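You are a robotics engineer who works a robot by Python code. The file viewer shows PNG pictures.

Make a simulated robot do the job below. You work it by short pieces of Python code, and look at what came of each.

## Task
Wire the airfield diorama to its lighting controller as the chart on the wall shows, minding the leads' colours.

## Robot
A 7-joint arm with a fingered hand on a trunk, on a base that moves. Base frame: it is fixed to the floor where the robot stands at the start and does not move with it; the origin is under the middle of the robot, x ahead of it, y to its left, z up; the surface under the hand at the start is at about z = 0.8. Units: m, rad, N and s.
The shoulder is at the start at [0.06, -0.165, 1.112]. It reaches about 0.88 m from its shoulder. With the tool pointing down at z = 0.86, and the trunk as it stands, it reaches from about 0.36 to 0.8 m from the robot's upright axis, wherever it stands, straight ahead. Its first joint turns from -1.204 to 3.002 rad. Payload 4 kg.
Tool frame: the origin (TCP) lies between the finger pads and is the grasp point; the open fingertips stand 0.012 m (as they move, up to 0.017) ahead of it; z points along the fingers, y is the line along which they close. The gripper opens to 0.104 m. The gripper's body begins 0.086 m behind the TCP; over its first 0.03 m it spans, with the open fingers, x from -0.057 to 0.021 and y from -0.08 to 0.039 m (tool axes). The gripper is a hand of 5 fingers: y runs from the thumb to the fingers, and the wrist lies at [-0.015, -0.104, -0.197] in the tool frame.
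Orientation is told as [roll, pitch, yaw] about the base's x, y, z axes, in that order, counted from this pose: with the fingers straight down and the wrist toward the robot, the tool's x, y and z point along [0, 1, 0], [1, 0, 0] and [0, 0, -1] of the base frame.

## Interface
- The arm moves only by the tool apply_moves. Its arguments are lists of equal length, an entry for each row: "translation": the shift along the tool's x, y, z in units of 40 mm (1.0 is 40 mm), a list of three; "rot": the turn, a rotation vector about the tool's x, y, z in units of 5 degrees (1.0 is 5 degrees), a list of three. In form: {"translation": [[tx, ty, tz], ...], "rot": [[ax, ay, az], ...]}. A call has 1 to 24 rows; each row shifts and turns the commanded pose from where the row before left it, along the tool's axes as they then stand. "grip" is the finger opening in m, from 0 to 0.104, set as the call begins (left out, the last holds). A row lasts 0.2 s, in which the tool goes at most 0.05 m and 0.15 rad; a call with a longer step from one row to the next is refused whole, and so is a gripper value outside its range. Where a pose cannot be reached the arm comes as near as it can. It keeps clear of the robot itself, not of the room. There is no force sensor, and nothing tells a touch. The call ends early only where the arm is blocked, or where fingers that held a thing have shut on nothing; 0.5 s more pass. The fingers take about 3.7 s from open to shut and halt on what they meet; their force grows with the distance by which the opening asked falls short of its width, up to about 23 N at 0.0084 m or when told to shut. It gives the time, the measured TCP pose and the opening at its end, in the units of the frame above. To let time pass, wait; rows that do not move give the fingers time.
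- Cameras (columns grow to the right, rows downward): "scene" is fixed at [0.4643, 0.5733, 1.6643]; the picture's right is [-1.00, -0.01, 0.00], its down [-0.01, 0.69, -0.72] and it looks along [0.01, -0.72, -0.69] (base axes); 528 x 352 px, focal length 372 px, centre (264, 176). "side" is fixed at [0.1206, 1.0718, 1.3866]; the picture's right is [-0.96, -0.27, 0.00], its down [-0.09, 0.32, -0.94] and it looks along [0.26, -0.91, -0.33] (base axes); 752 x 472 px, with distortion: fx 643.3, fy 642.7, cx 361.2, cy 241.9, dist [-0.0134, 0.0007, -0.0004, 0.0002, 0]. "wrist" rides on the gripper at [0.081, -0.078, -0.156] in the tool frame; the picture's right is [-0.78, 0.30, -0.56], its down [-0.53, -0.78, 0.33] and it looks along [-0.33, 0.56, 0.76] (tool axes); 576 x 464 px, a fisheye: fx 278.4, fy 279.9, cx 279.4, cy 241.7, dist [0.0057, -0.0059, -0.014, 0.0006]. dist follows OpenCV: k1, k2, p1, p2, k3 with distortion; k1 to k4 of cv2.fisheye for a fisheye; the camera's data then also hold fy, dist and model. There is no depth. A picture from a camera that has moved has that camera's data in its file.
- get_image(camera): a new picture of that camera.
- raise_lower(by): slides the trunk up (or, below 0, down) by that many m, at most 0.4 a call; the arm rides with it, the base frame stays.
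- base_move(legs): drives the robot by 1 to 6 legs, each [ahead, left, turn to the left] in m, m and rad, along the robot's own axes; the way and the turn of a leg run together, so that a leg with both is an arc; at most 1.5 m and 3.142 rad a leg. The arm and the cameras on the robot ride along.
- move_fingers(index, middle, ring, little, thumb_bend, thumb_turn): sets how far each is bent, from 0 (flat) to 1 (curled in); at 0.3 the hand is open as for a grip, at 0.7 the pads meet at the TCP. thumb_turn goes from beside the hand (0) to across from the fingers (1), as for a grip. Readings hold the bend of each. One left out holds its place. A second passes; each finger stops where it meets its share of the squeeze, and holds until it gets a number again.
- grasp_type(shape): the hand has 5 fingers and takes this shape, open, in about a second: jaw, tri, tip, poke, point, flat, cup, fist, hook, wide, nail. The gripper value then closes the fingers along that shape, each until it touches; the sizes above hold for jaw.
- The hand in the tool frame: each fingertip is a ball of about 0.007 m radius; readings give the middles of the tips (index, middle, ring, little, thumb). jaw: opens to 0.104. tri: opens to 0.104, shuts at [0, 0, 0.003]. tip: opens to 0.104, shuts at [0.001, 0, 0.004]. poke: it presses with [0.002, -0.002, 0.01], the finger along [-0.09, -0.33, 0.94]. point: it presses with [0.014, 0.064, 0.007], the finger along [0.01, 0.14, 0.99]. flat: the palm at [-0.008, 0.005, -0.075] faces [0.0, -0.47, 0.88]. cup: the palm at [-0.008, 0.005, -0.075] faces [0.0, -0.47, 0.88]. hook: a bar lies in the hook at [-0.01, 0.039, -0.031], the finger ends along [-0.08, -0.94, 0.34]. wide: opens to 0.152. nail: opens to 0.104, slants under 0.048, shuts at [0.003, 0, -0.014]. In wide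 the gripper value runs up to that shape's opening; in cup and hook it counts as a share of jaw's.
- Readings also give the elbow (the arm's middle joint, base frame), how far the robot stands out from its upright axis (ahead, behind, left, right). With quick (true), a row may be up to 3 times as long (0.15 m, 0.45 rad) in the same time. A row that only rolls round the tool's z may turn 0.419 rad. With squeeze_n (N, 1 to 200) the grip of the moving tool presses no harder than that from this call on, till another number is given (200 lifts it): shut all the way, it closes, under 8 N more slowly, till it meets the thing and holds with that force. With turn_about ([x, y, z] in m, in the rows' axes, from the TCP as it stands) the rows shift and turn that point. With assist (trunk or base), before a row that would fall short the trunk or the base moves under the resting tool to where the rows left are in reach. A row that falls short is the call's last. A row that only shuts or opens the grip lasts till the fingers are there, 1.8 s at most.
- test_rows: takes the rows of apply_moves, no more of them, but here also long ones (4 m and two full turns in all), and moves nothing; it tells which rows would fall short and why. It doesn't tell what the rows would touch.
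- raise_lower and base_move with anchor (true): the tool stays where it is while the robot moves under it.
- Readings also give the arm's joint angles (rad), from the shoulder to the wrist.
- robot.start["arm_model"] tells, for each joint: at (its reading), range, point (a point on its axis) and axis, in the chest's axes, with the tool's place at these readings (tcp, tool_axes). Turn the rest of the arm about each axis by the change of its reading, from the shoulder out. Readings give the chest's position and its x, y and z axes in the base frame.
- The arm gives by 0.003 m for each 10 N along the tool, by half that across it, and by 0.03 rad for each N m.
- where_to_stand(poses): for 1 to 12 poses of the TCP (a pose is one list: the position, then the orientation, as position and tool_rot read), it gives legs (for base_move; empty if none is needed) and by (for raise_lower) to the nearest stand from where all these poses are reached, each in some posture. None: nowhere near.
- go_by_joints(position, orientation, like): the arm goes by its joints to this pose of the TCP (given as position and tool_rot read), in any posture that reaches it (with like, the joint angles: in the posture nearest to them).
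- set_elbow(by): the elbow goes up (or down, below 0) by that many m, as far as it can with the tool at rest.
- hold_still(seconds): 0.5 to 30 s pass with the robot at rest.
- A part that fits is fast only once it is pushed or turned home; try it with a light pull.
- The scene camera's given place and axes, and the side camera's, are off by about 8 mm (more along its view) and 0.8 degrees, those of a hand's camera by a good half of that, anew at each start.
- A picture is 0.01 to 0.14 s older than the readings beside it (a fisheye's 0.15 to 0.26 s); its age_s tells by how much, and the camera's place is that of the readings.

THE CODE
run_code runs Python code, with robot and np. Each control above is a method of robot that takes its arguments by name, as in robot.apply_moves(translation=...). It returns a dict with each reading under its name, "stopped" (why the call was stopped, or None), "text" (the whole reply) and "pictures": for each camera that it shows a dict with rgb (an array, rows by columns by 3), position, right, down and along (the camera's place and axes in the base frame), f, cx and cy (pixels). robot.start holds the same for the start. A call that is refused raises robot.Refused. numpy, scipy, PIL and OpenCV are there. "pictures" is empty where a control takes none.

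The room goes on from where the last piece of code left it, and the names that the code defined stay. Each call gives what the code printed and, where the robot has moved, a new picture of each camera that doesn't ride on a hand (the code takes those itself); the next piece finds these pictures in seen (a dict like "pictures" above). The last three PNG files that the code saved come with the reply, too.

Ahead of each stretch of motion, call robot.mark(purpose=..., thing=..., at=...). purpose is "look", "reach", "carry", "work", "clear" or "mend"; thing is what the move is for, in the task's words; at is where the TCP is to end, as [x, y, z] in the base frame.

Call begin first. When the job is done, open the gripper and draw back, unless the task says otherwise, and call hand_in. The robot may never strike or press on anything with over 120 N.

Request:
begin()

```text
The code runs in /workdir/runs/start0.
t: 0.0
position: [0.4522, 0.0205, 1.1377]
tool_rot: [0.002, 0.002, 0.0]
grip_width: 0.1039
shape: jaw
bend: [0.3, 0.3, 0.3, 0.3, 0.3, 0.97]
fingertips: [[0.0055, 0.0582, 0.0034], [-0.0103, 0.0596, 0.004], [-0.0277, 0.0588, -0.0002], [-0.0425, 0.0572, -0.0185], [0.0001, -0.0585, 0.0017]]
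joint angles: [1.813, 0.398, -1.089, 1.958, -1.822, 1.99, -1.726]
elbow: [0.3672, -0.278, 1.199]
trunk travel left (down, up): [-0.607, 0.303]
robot x, y, heading: [0.0025, 0.0, -0.001]
stands out: [0.528, 0.24, 0.24, 0.354]
chest position: [0.004, -0.0029, 1.1123]
chest axes: [[1.0, 0.0, -0.0026], [0.0, 1.0, 0.0016], [0.0026, -0.0016, 1.0]]
at 0 s; pictures: scene, side
```

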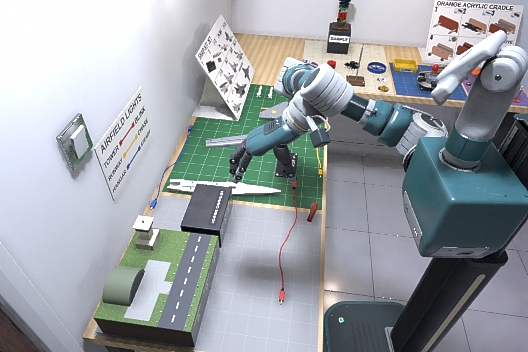

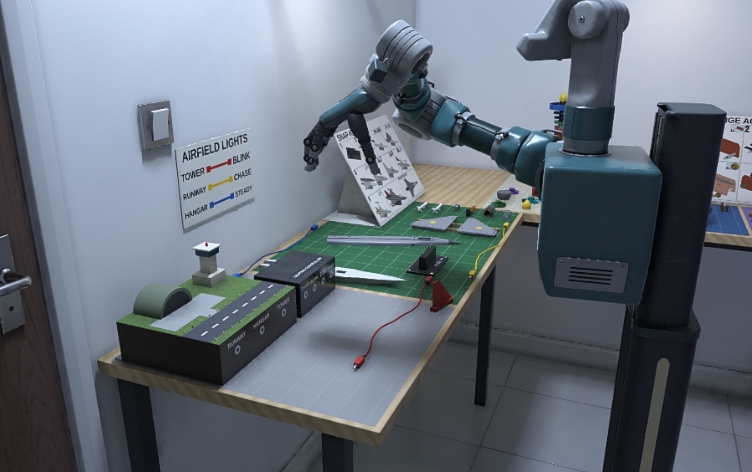

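```python
import cv2, json
from PIL import Image
print({k:v for k,v in robot.start.items() if k not in('pictures',)})
P={}
for c in ['scene','side','wrist']:
    r=robot.get_image(camera=c)
    P[c]=r['pictures'][c]
    print(c,{k:v for k,v in P[c].items() if k!='rgb'})
def save(img,name,s=1,box=None):
    if box is not None: img=img[box[1]:box[3],box[0]:box[2]]
    img=cv2.resize(np.ascontiguousarray(img),None,fx=s,fy=s,interpolation=cv2.INTER_CUBIC)
    Image.fromarray(img).save(name)
save(P['scene']['rgb'],'a.png',4,(60,60,360,352))
save(P['side']['rgb'],'b.png',3,(90,110,560,450))
save(P['wrist']['rgb'],'c.png',2)
```

```text
{'stopped': None, 'text': 't: 0.0\nposition: [0.4522, 0.0205, 1.1377]\ntool_rot: [0.002, 0.002, 0.0]\ngrip_width: 0.1039\nshape: jaw\nbend: [0.3, 0.3, 0.3, 0.3, 0.3, 0.97]\nfingertips: [[0.0055, 0.0582, 0.0034], [-0.0103, 0.0596, 0.004], [-0.0277, 0.0588, -0.0002], [-0.0425, 0.0572, -0.0185], [0.0001, -0.0585, 0.0017]]\njoint angles: [1.813, 0.398, -1.089, 1.958, -1.822, 1.99, -1.726]\nelbow: [0.3672, -0.278, 1.199]\ntrunk travel left (down, up): [-0.607, 0.303]\nrobot x, y, heading: [0.0025, 0.0, -0.001]\nstands out: [0.528, 0.24, 0.24, 0.354]\nchest position: [0.004, -0.0029, 1.1123]\nchest axes: [[1.0, 0.0, -0.0026], [0.0, 1.0, 0.0016], [0.0026, -0.0016, 1.0]]', 't': 0.0, 'position': [0.4522, 0.0205, 1.1377], 'tool_rot': [0.002, 0.002, 0.0], 'grip_width': 0.1039, 'shape': 'jaw', 'bend': [0.3, 0.3, 0.3, 0.3, 0.3, 0.97], 'fingertips': [[0.0055, 0.0582, 0.0034], [-0.0103, 0.0596, 0.004], [-0.0277, 0.0588, -0.0002], [-0.0425, 0.0572, -0.0185], [0.0001, -0.0585, 0.0017]], 'joint angles': [1.813, 0.398, -1.089, 1.958, -1.822, 1.99, -1.726], 'elbow': [0.3672, -0.278, 1.199], 'trunk travel left (down, up)': [-0.607, 0.303], 'robot x, y, heading': [0.0025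, 0.0, -0.001], 'stands out': [0.528, 0.24, 0.24, 0.354], 'chest position': [0.004, -0.0029, 1.1123], 'chest axes': [[1.0, 0.0, -0.0026], [0.0, 1.0, 0.0016], [0.0026, -0.0016, 1.0]], 'arm_model': {'at': [1.81287, 0.39794, -1.08874, 1.95896, -1.82125, 1.9902, -1.72561], 'range': [[-1.15192, 2.96706], [-0.40143, 2.56563], [-2.56563, 2.56563], [0.03491, 2.51327], [-2.86234, 2.86234], [-2.00713, 2.00713], [-3.00197, 3.00197]], 'point': [[0.0572, -0.0932, 0.0002], [0.0572, -0.1632, 0.0003], [0.1484, -0.2027, 0.0232], [0.3657, -0.2785, 0.0871], [0.3702, -0.1869, 0.1369], [0.341, 0.0096, 0.2256], [0.3743, 0.0095, 0.1818]], 'axis': [[0.0, -1.0, 0.0016], [0.2421, -0.0016, -0.9702], [0.8944, -0.3871, 0.2238], [-0.3888, -0.426, 0.8169], [-0.1341, 0.9034, 0.4073], [-0.7866, 0.153, -0.5982], [0.605, -0.0019, -0.7962]], 'slides': [False, False, False, False, False, False, False], 'tcp': [0.4463, 0.0242, 0.0287], 'tool_axes': [[0.0002, 1.0, -0.0022], [1.0, -0.0002, 0.0041], [0.0041, -0.0022, -1.0]]}}
scene {'position': array([0.4643, 0.5733, 1.6643]), 'right': array([-0.9999, -0.0119,  0.    ]), 'down': array([-0.0082,  0.6891, -0.7246]), 'along': array([ 0.0086, -0.7246, -0.6892]), 'f': 372.1, 'cx': 264.0, 'cy': 176.0, 'age_s': 0.018}
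side {'position': array([0.1206, 1.0718, 1.3866]), 'right': array([-0.962 , -0.2732,  0.    ]), 'down': array([-0.0909,  0.32  , -0.943 ]), 'along': array([ 0.2576, -0.9072, -0.3327]), 'f': 643.3, 'cx': 361.2, 'cy': 241.9, 'fy': 642.7, 'dist': array([-0.0134,  0.0007, -0.0004,  0.0002,  0.    ]), 'model': 'radial', 'age_s': 0.032}
wrist {'position': array([0.3748, 0.1024, 1.2945]), 'right': array([ 0.2961, -0.7773,  0.5551]), 'down': array([-0.7769, -0.534 , -0.3336]), 'along': array([ 0.5557, -0.3325, -0.7621]), 'f': 278.4, 'cx': 279.4, 'cy': 241.7, 'fy': 279.9, 'dist': array([ 0.0057, -0.0059, -0.014 ,  0.0006]), 'model': 'fisheye', 'age_s': 0.179}
at 0 s; pictures: a.png, b.png, c.png
```

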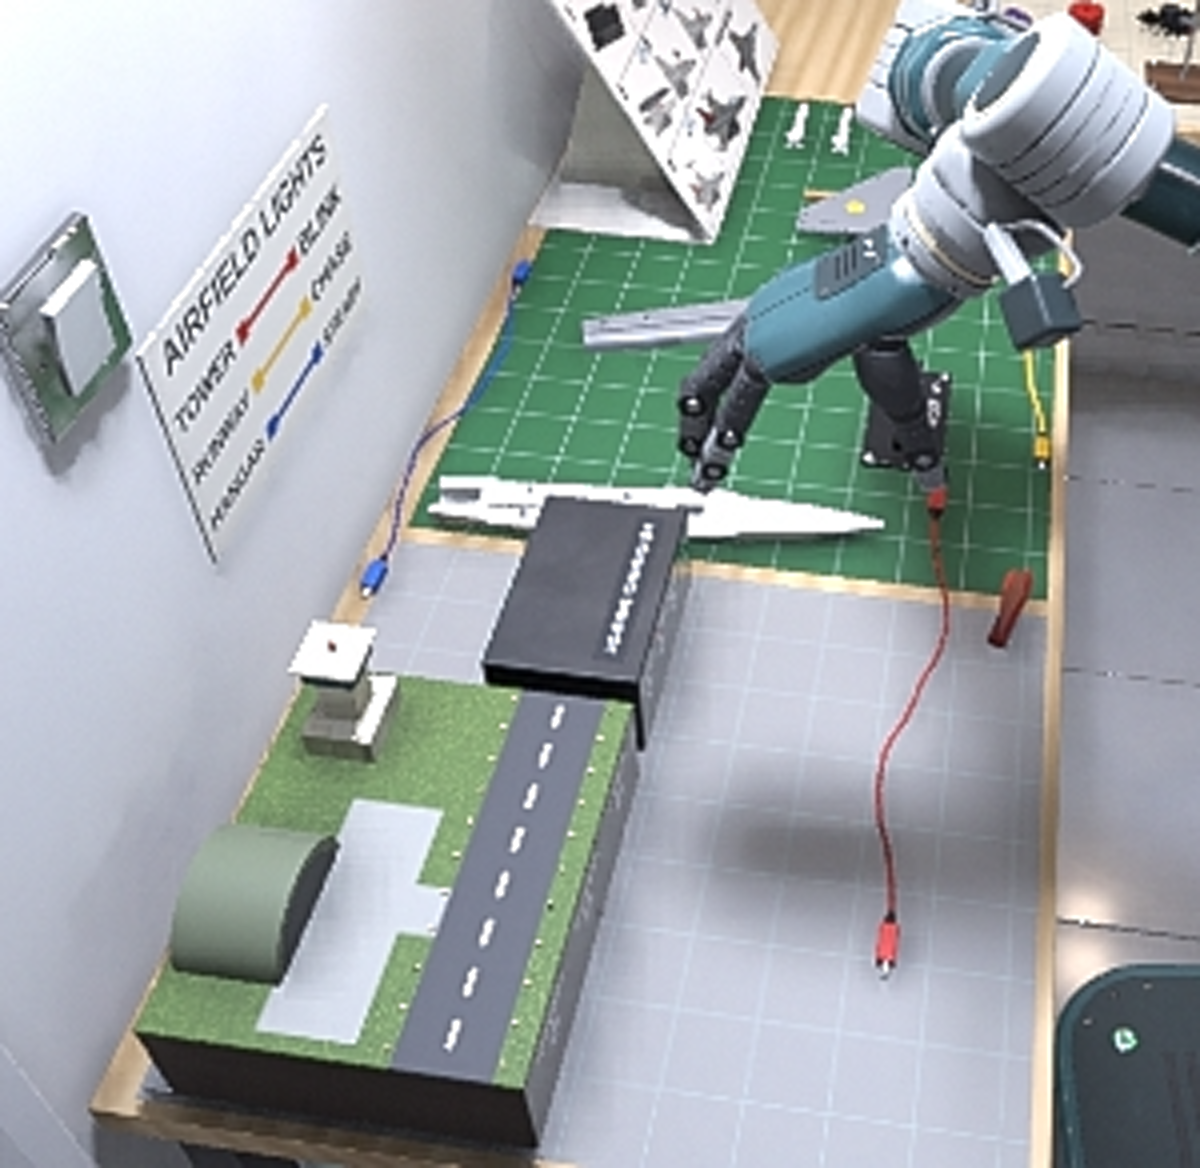

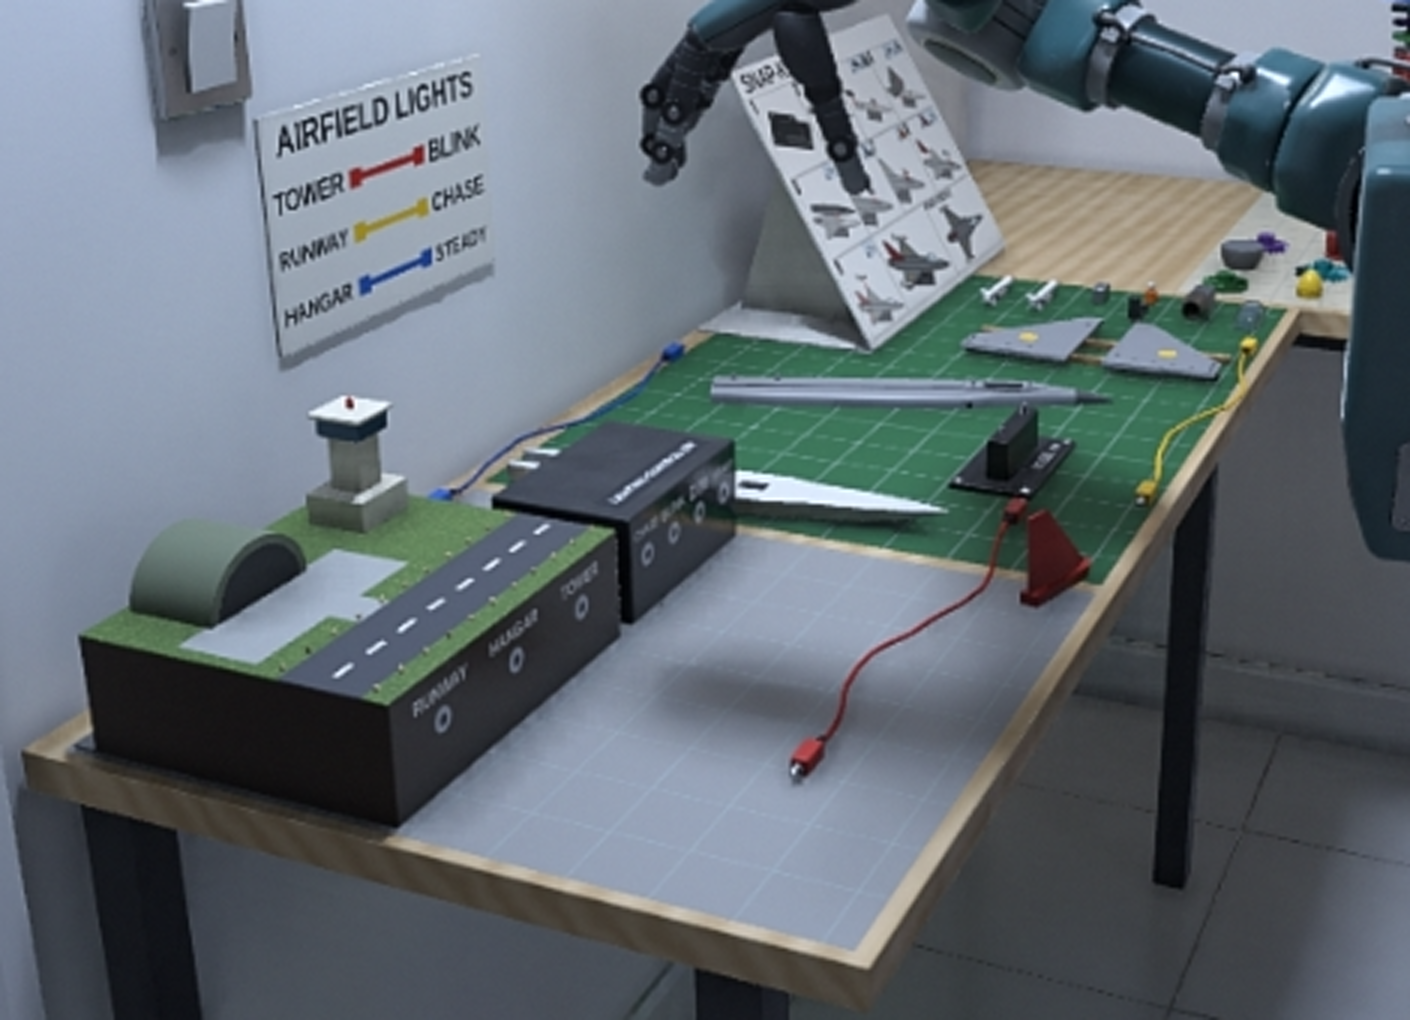

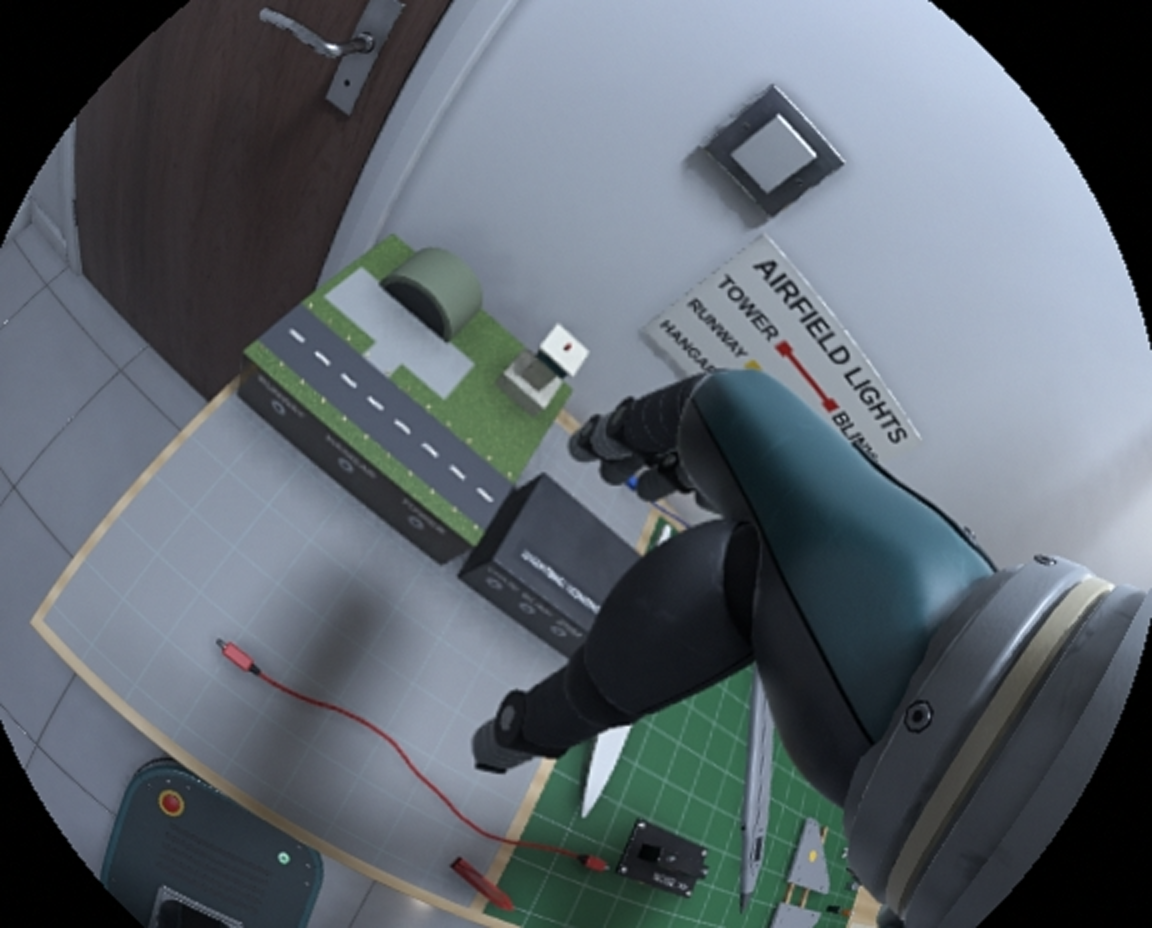

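```python
def zoom(img,name,box,s,step=10,gain=1.0,gamma=1.0,marks=None):
    x0,y0,x1,y1=box
    x0=max(x0,0);y0=max(y0,0)
    im=np.ascontiguousarray(img[y0:y1,x0:x1]).astype(np.float32)/255
    im=np.clip(gain*im**gamma,0,1)
    im=cv2.resize(im,None,fx=s,fy=s,interpolation=cv2.INTER_CUBIC)
    im=(np.clip(im,0,1)*255).astype(np.uint8)
    for x in range((x0//step+1)*step,x1,step):
        X=int((x-x0+.5)*s); cv2.line(im,(X,0),(X,8),(255,255,0),1); cv2.putText(im,str(x),(X-12,20),0,.4,(255,255,0),1)
    for y in range((y0//step+1)*step,y1,step):
        Y=int((y-y0+.5)*s); cv2.line(im,(0,Y),(8,Y),(255,255,0),1); cv2.putText(im,str(y),(10,Y+4),0,.4,(255,255,0),1)
    if marks is not None:
        for m in marks:
            X=int((m[0]-x0+.5)*s);Y=int((m[1]-y0+.5)*s)
            cv2.drawMarker(im,(X,Y),(0,255,0),cv2.MARKER_CROSS,9,1)
    Image.fromarray(im).save(name)
zoom(P['side']['rgb'],'a.png',(210,240,350,390),8,gamma=.7)
zoom(P['wrist']['rgb'],'b.png',(110,160,320,340),6,gamma=.7)
zoom(P['scene']['rgb'],'c.png',(130,110,340,240),6)
```

```text
at 0 s; pictures: a.png, b.png, c.png
```

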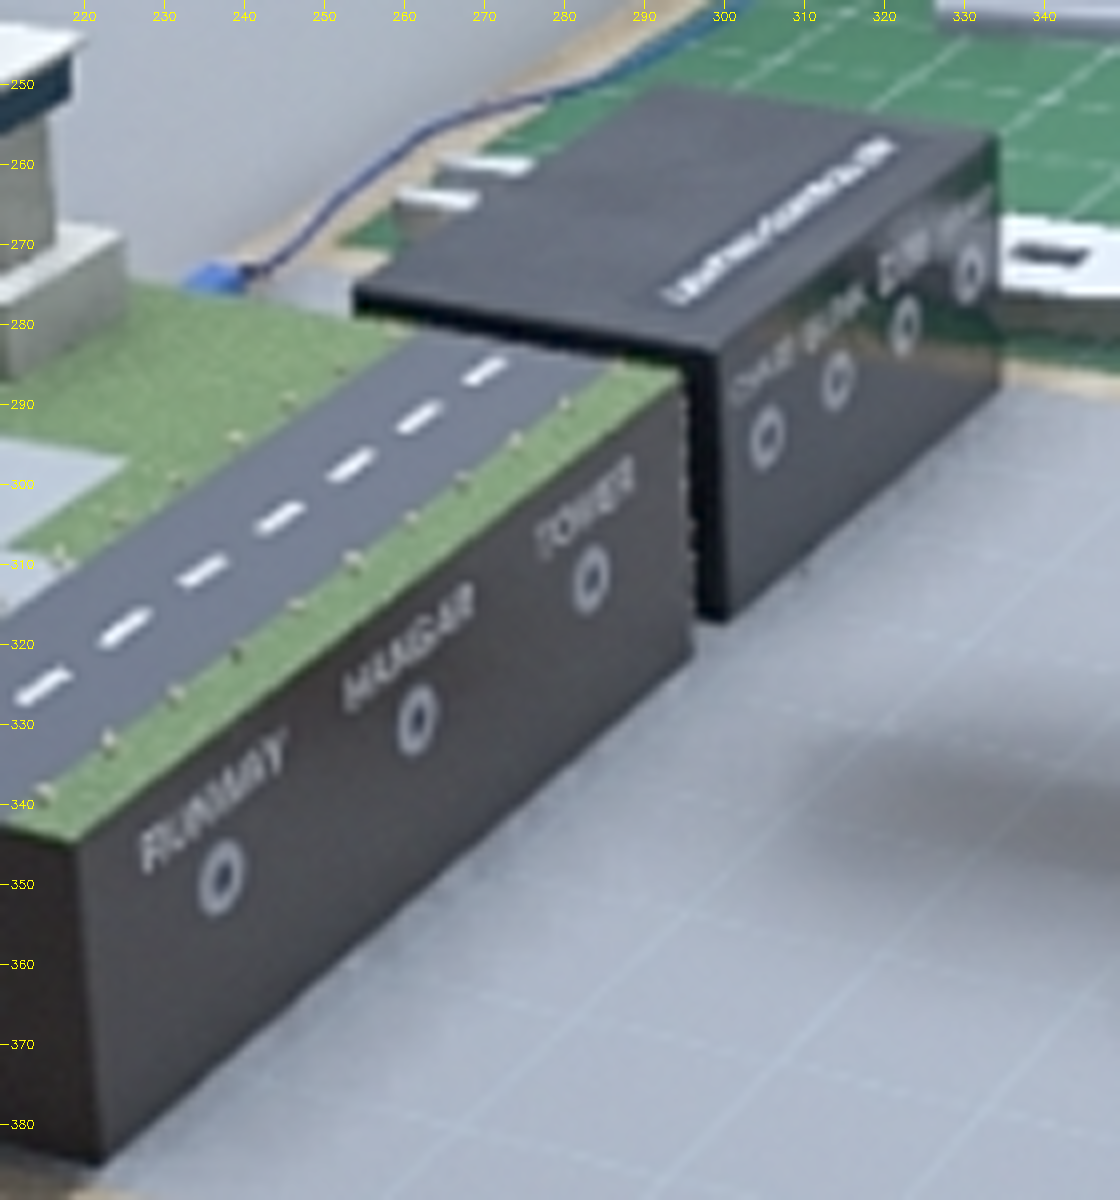

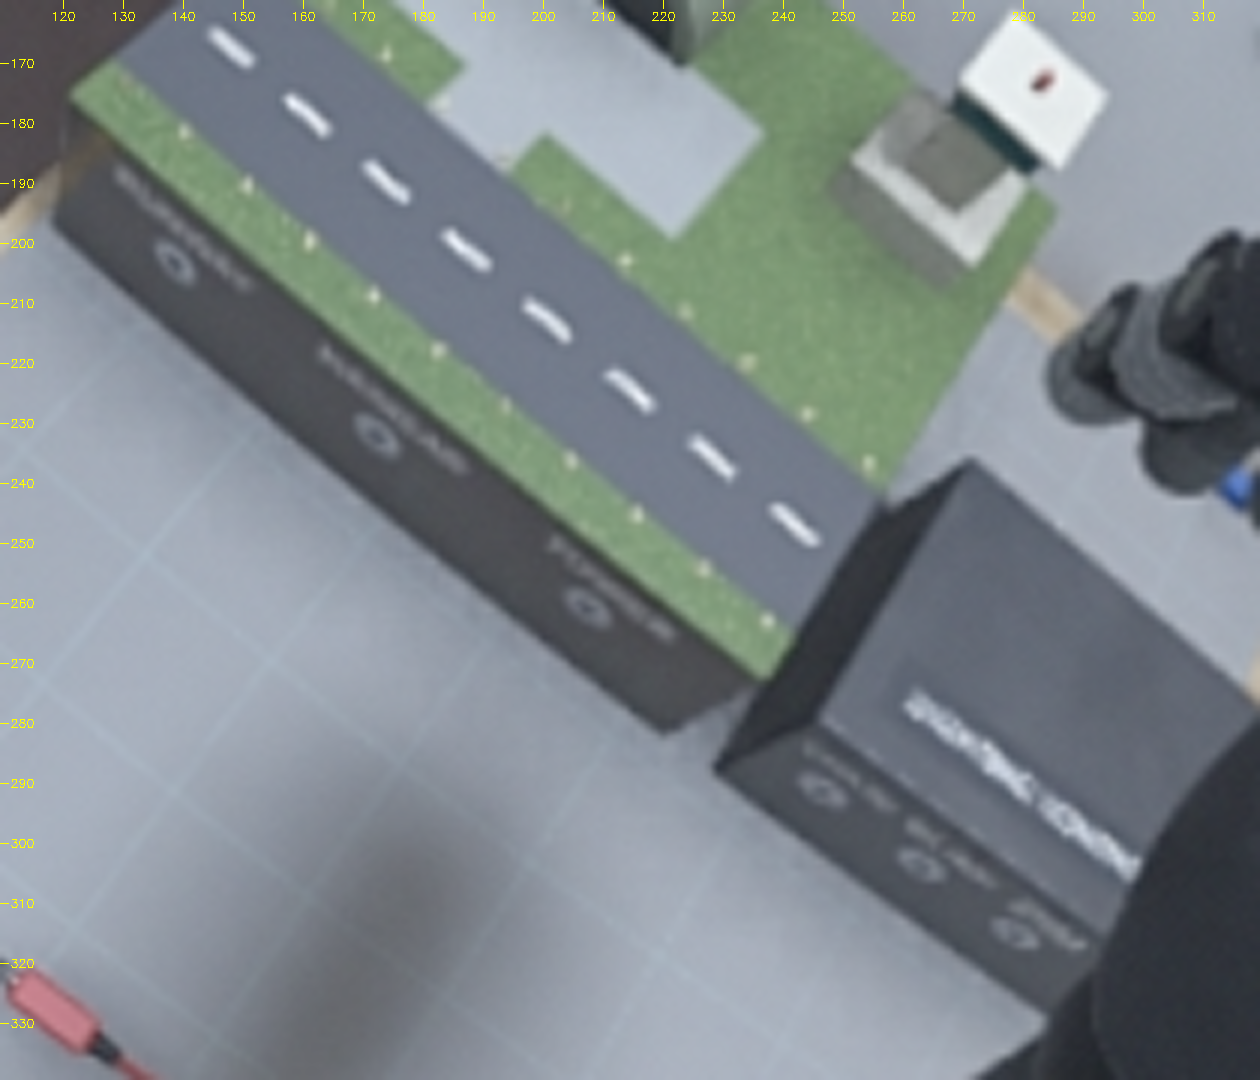

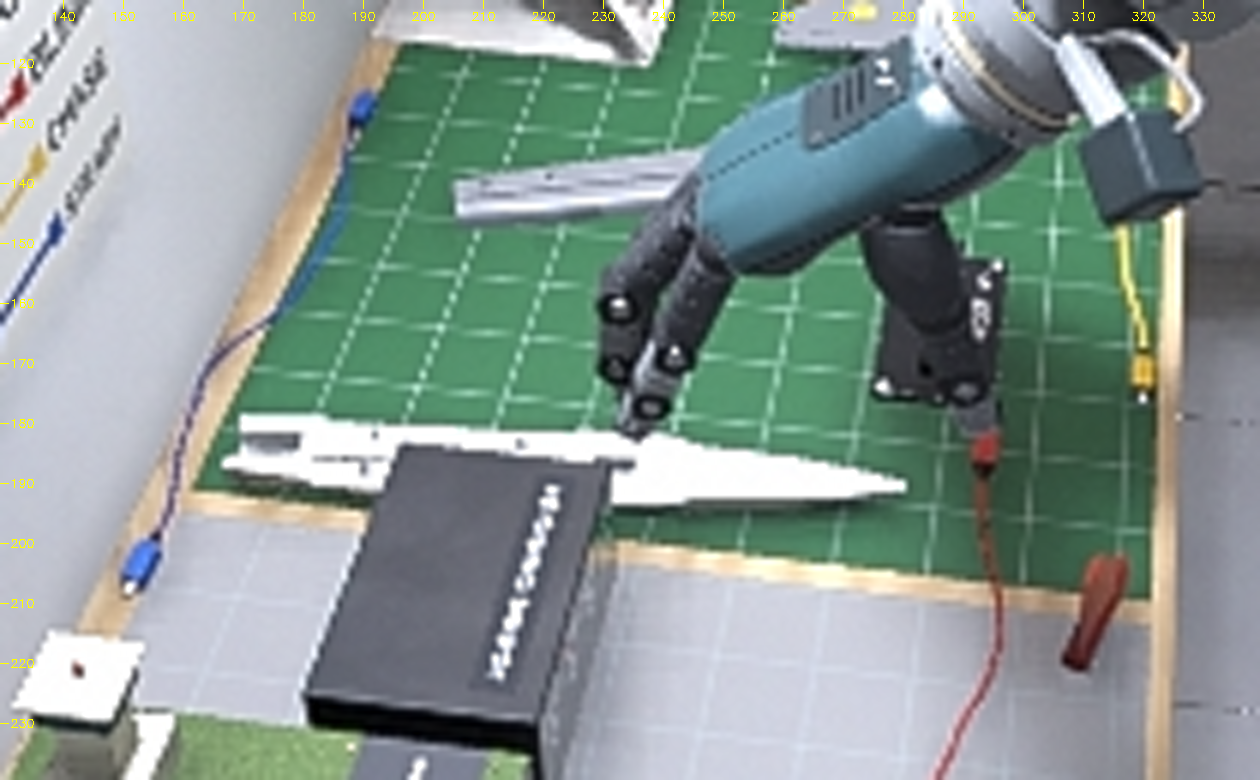

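```python
zoom(P['scene']['rgb'],'a.png',(80,205,300,352),6,gamma=.8)
zoom(P['side']['rgb'],'b.png',(90,235,300,395),6,gamma=.7)
zoom(P['wrist']['rgb'],'c.png',(110,100,310,260),6,gamma=.7)
```

```text
at 0 s; pictures: a.png, b.png, c.png
```

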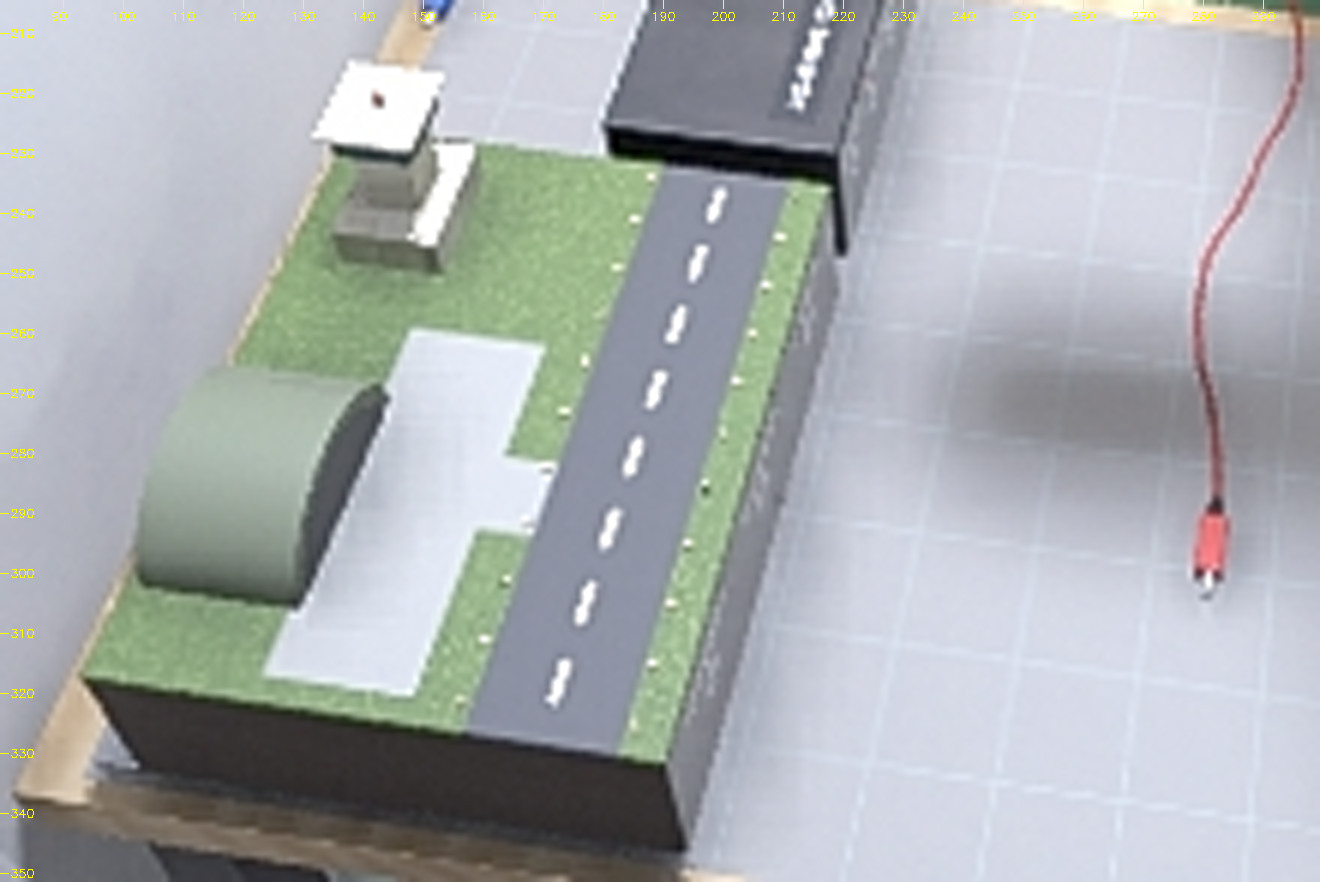

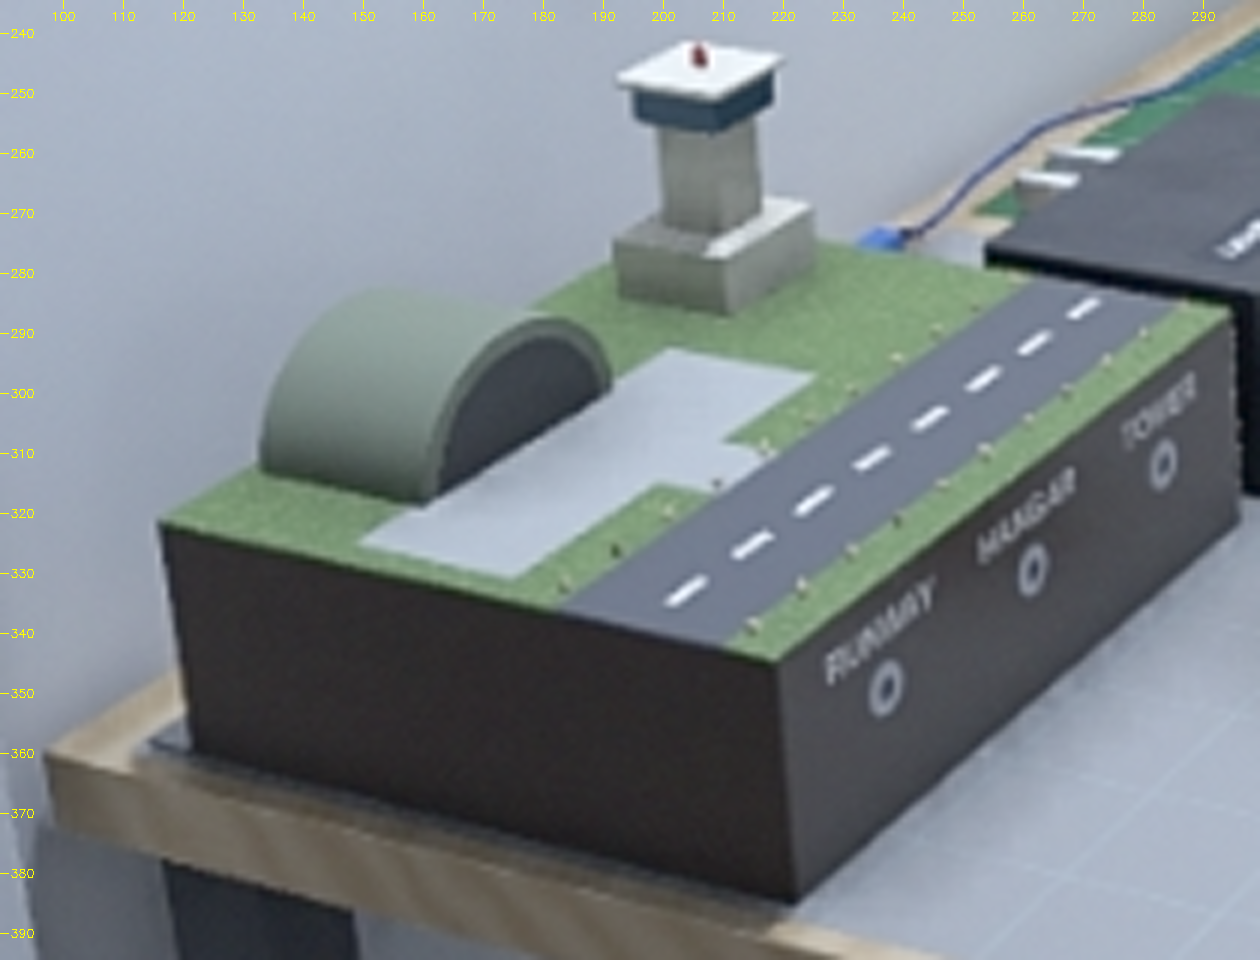

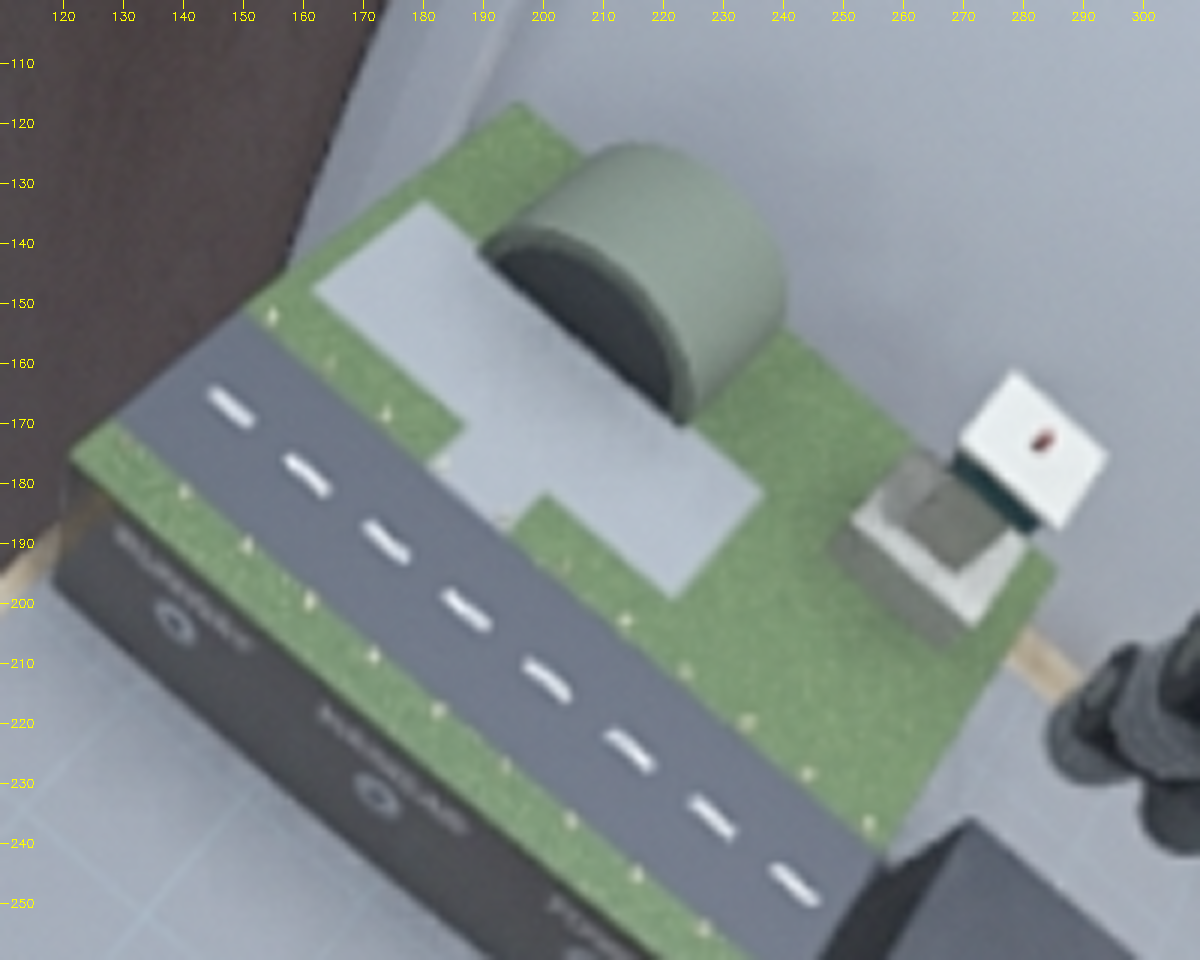

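```python
zoom(P['side']['rgb'],'a.png',(290,190,540,390),5,gamma=.7)
zoom(P['wrist']['rgb'],'b.png',(200,330,450,464),6,gamma=.7)
zoom(P['wrist']['rgb'],'c.png',(0,280,160,380),8,gamma=.7)
```

```text
at 0 s; pictures: a.png, b.png, c.png
```

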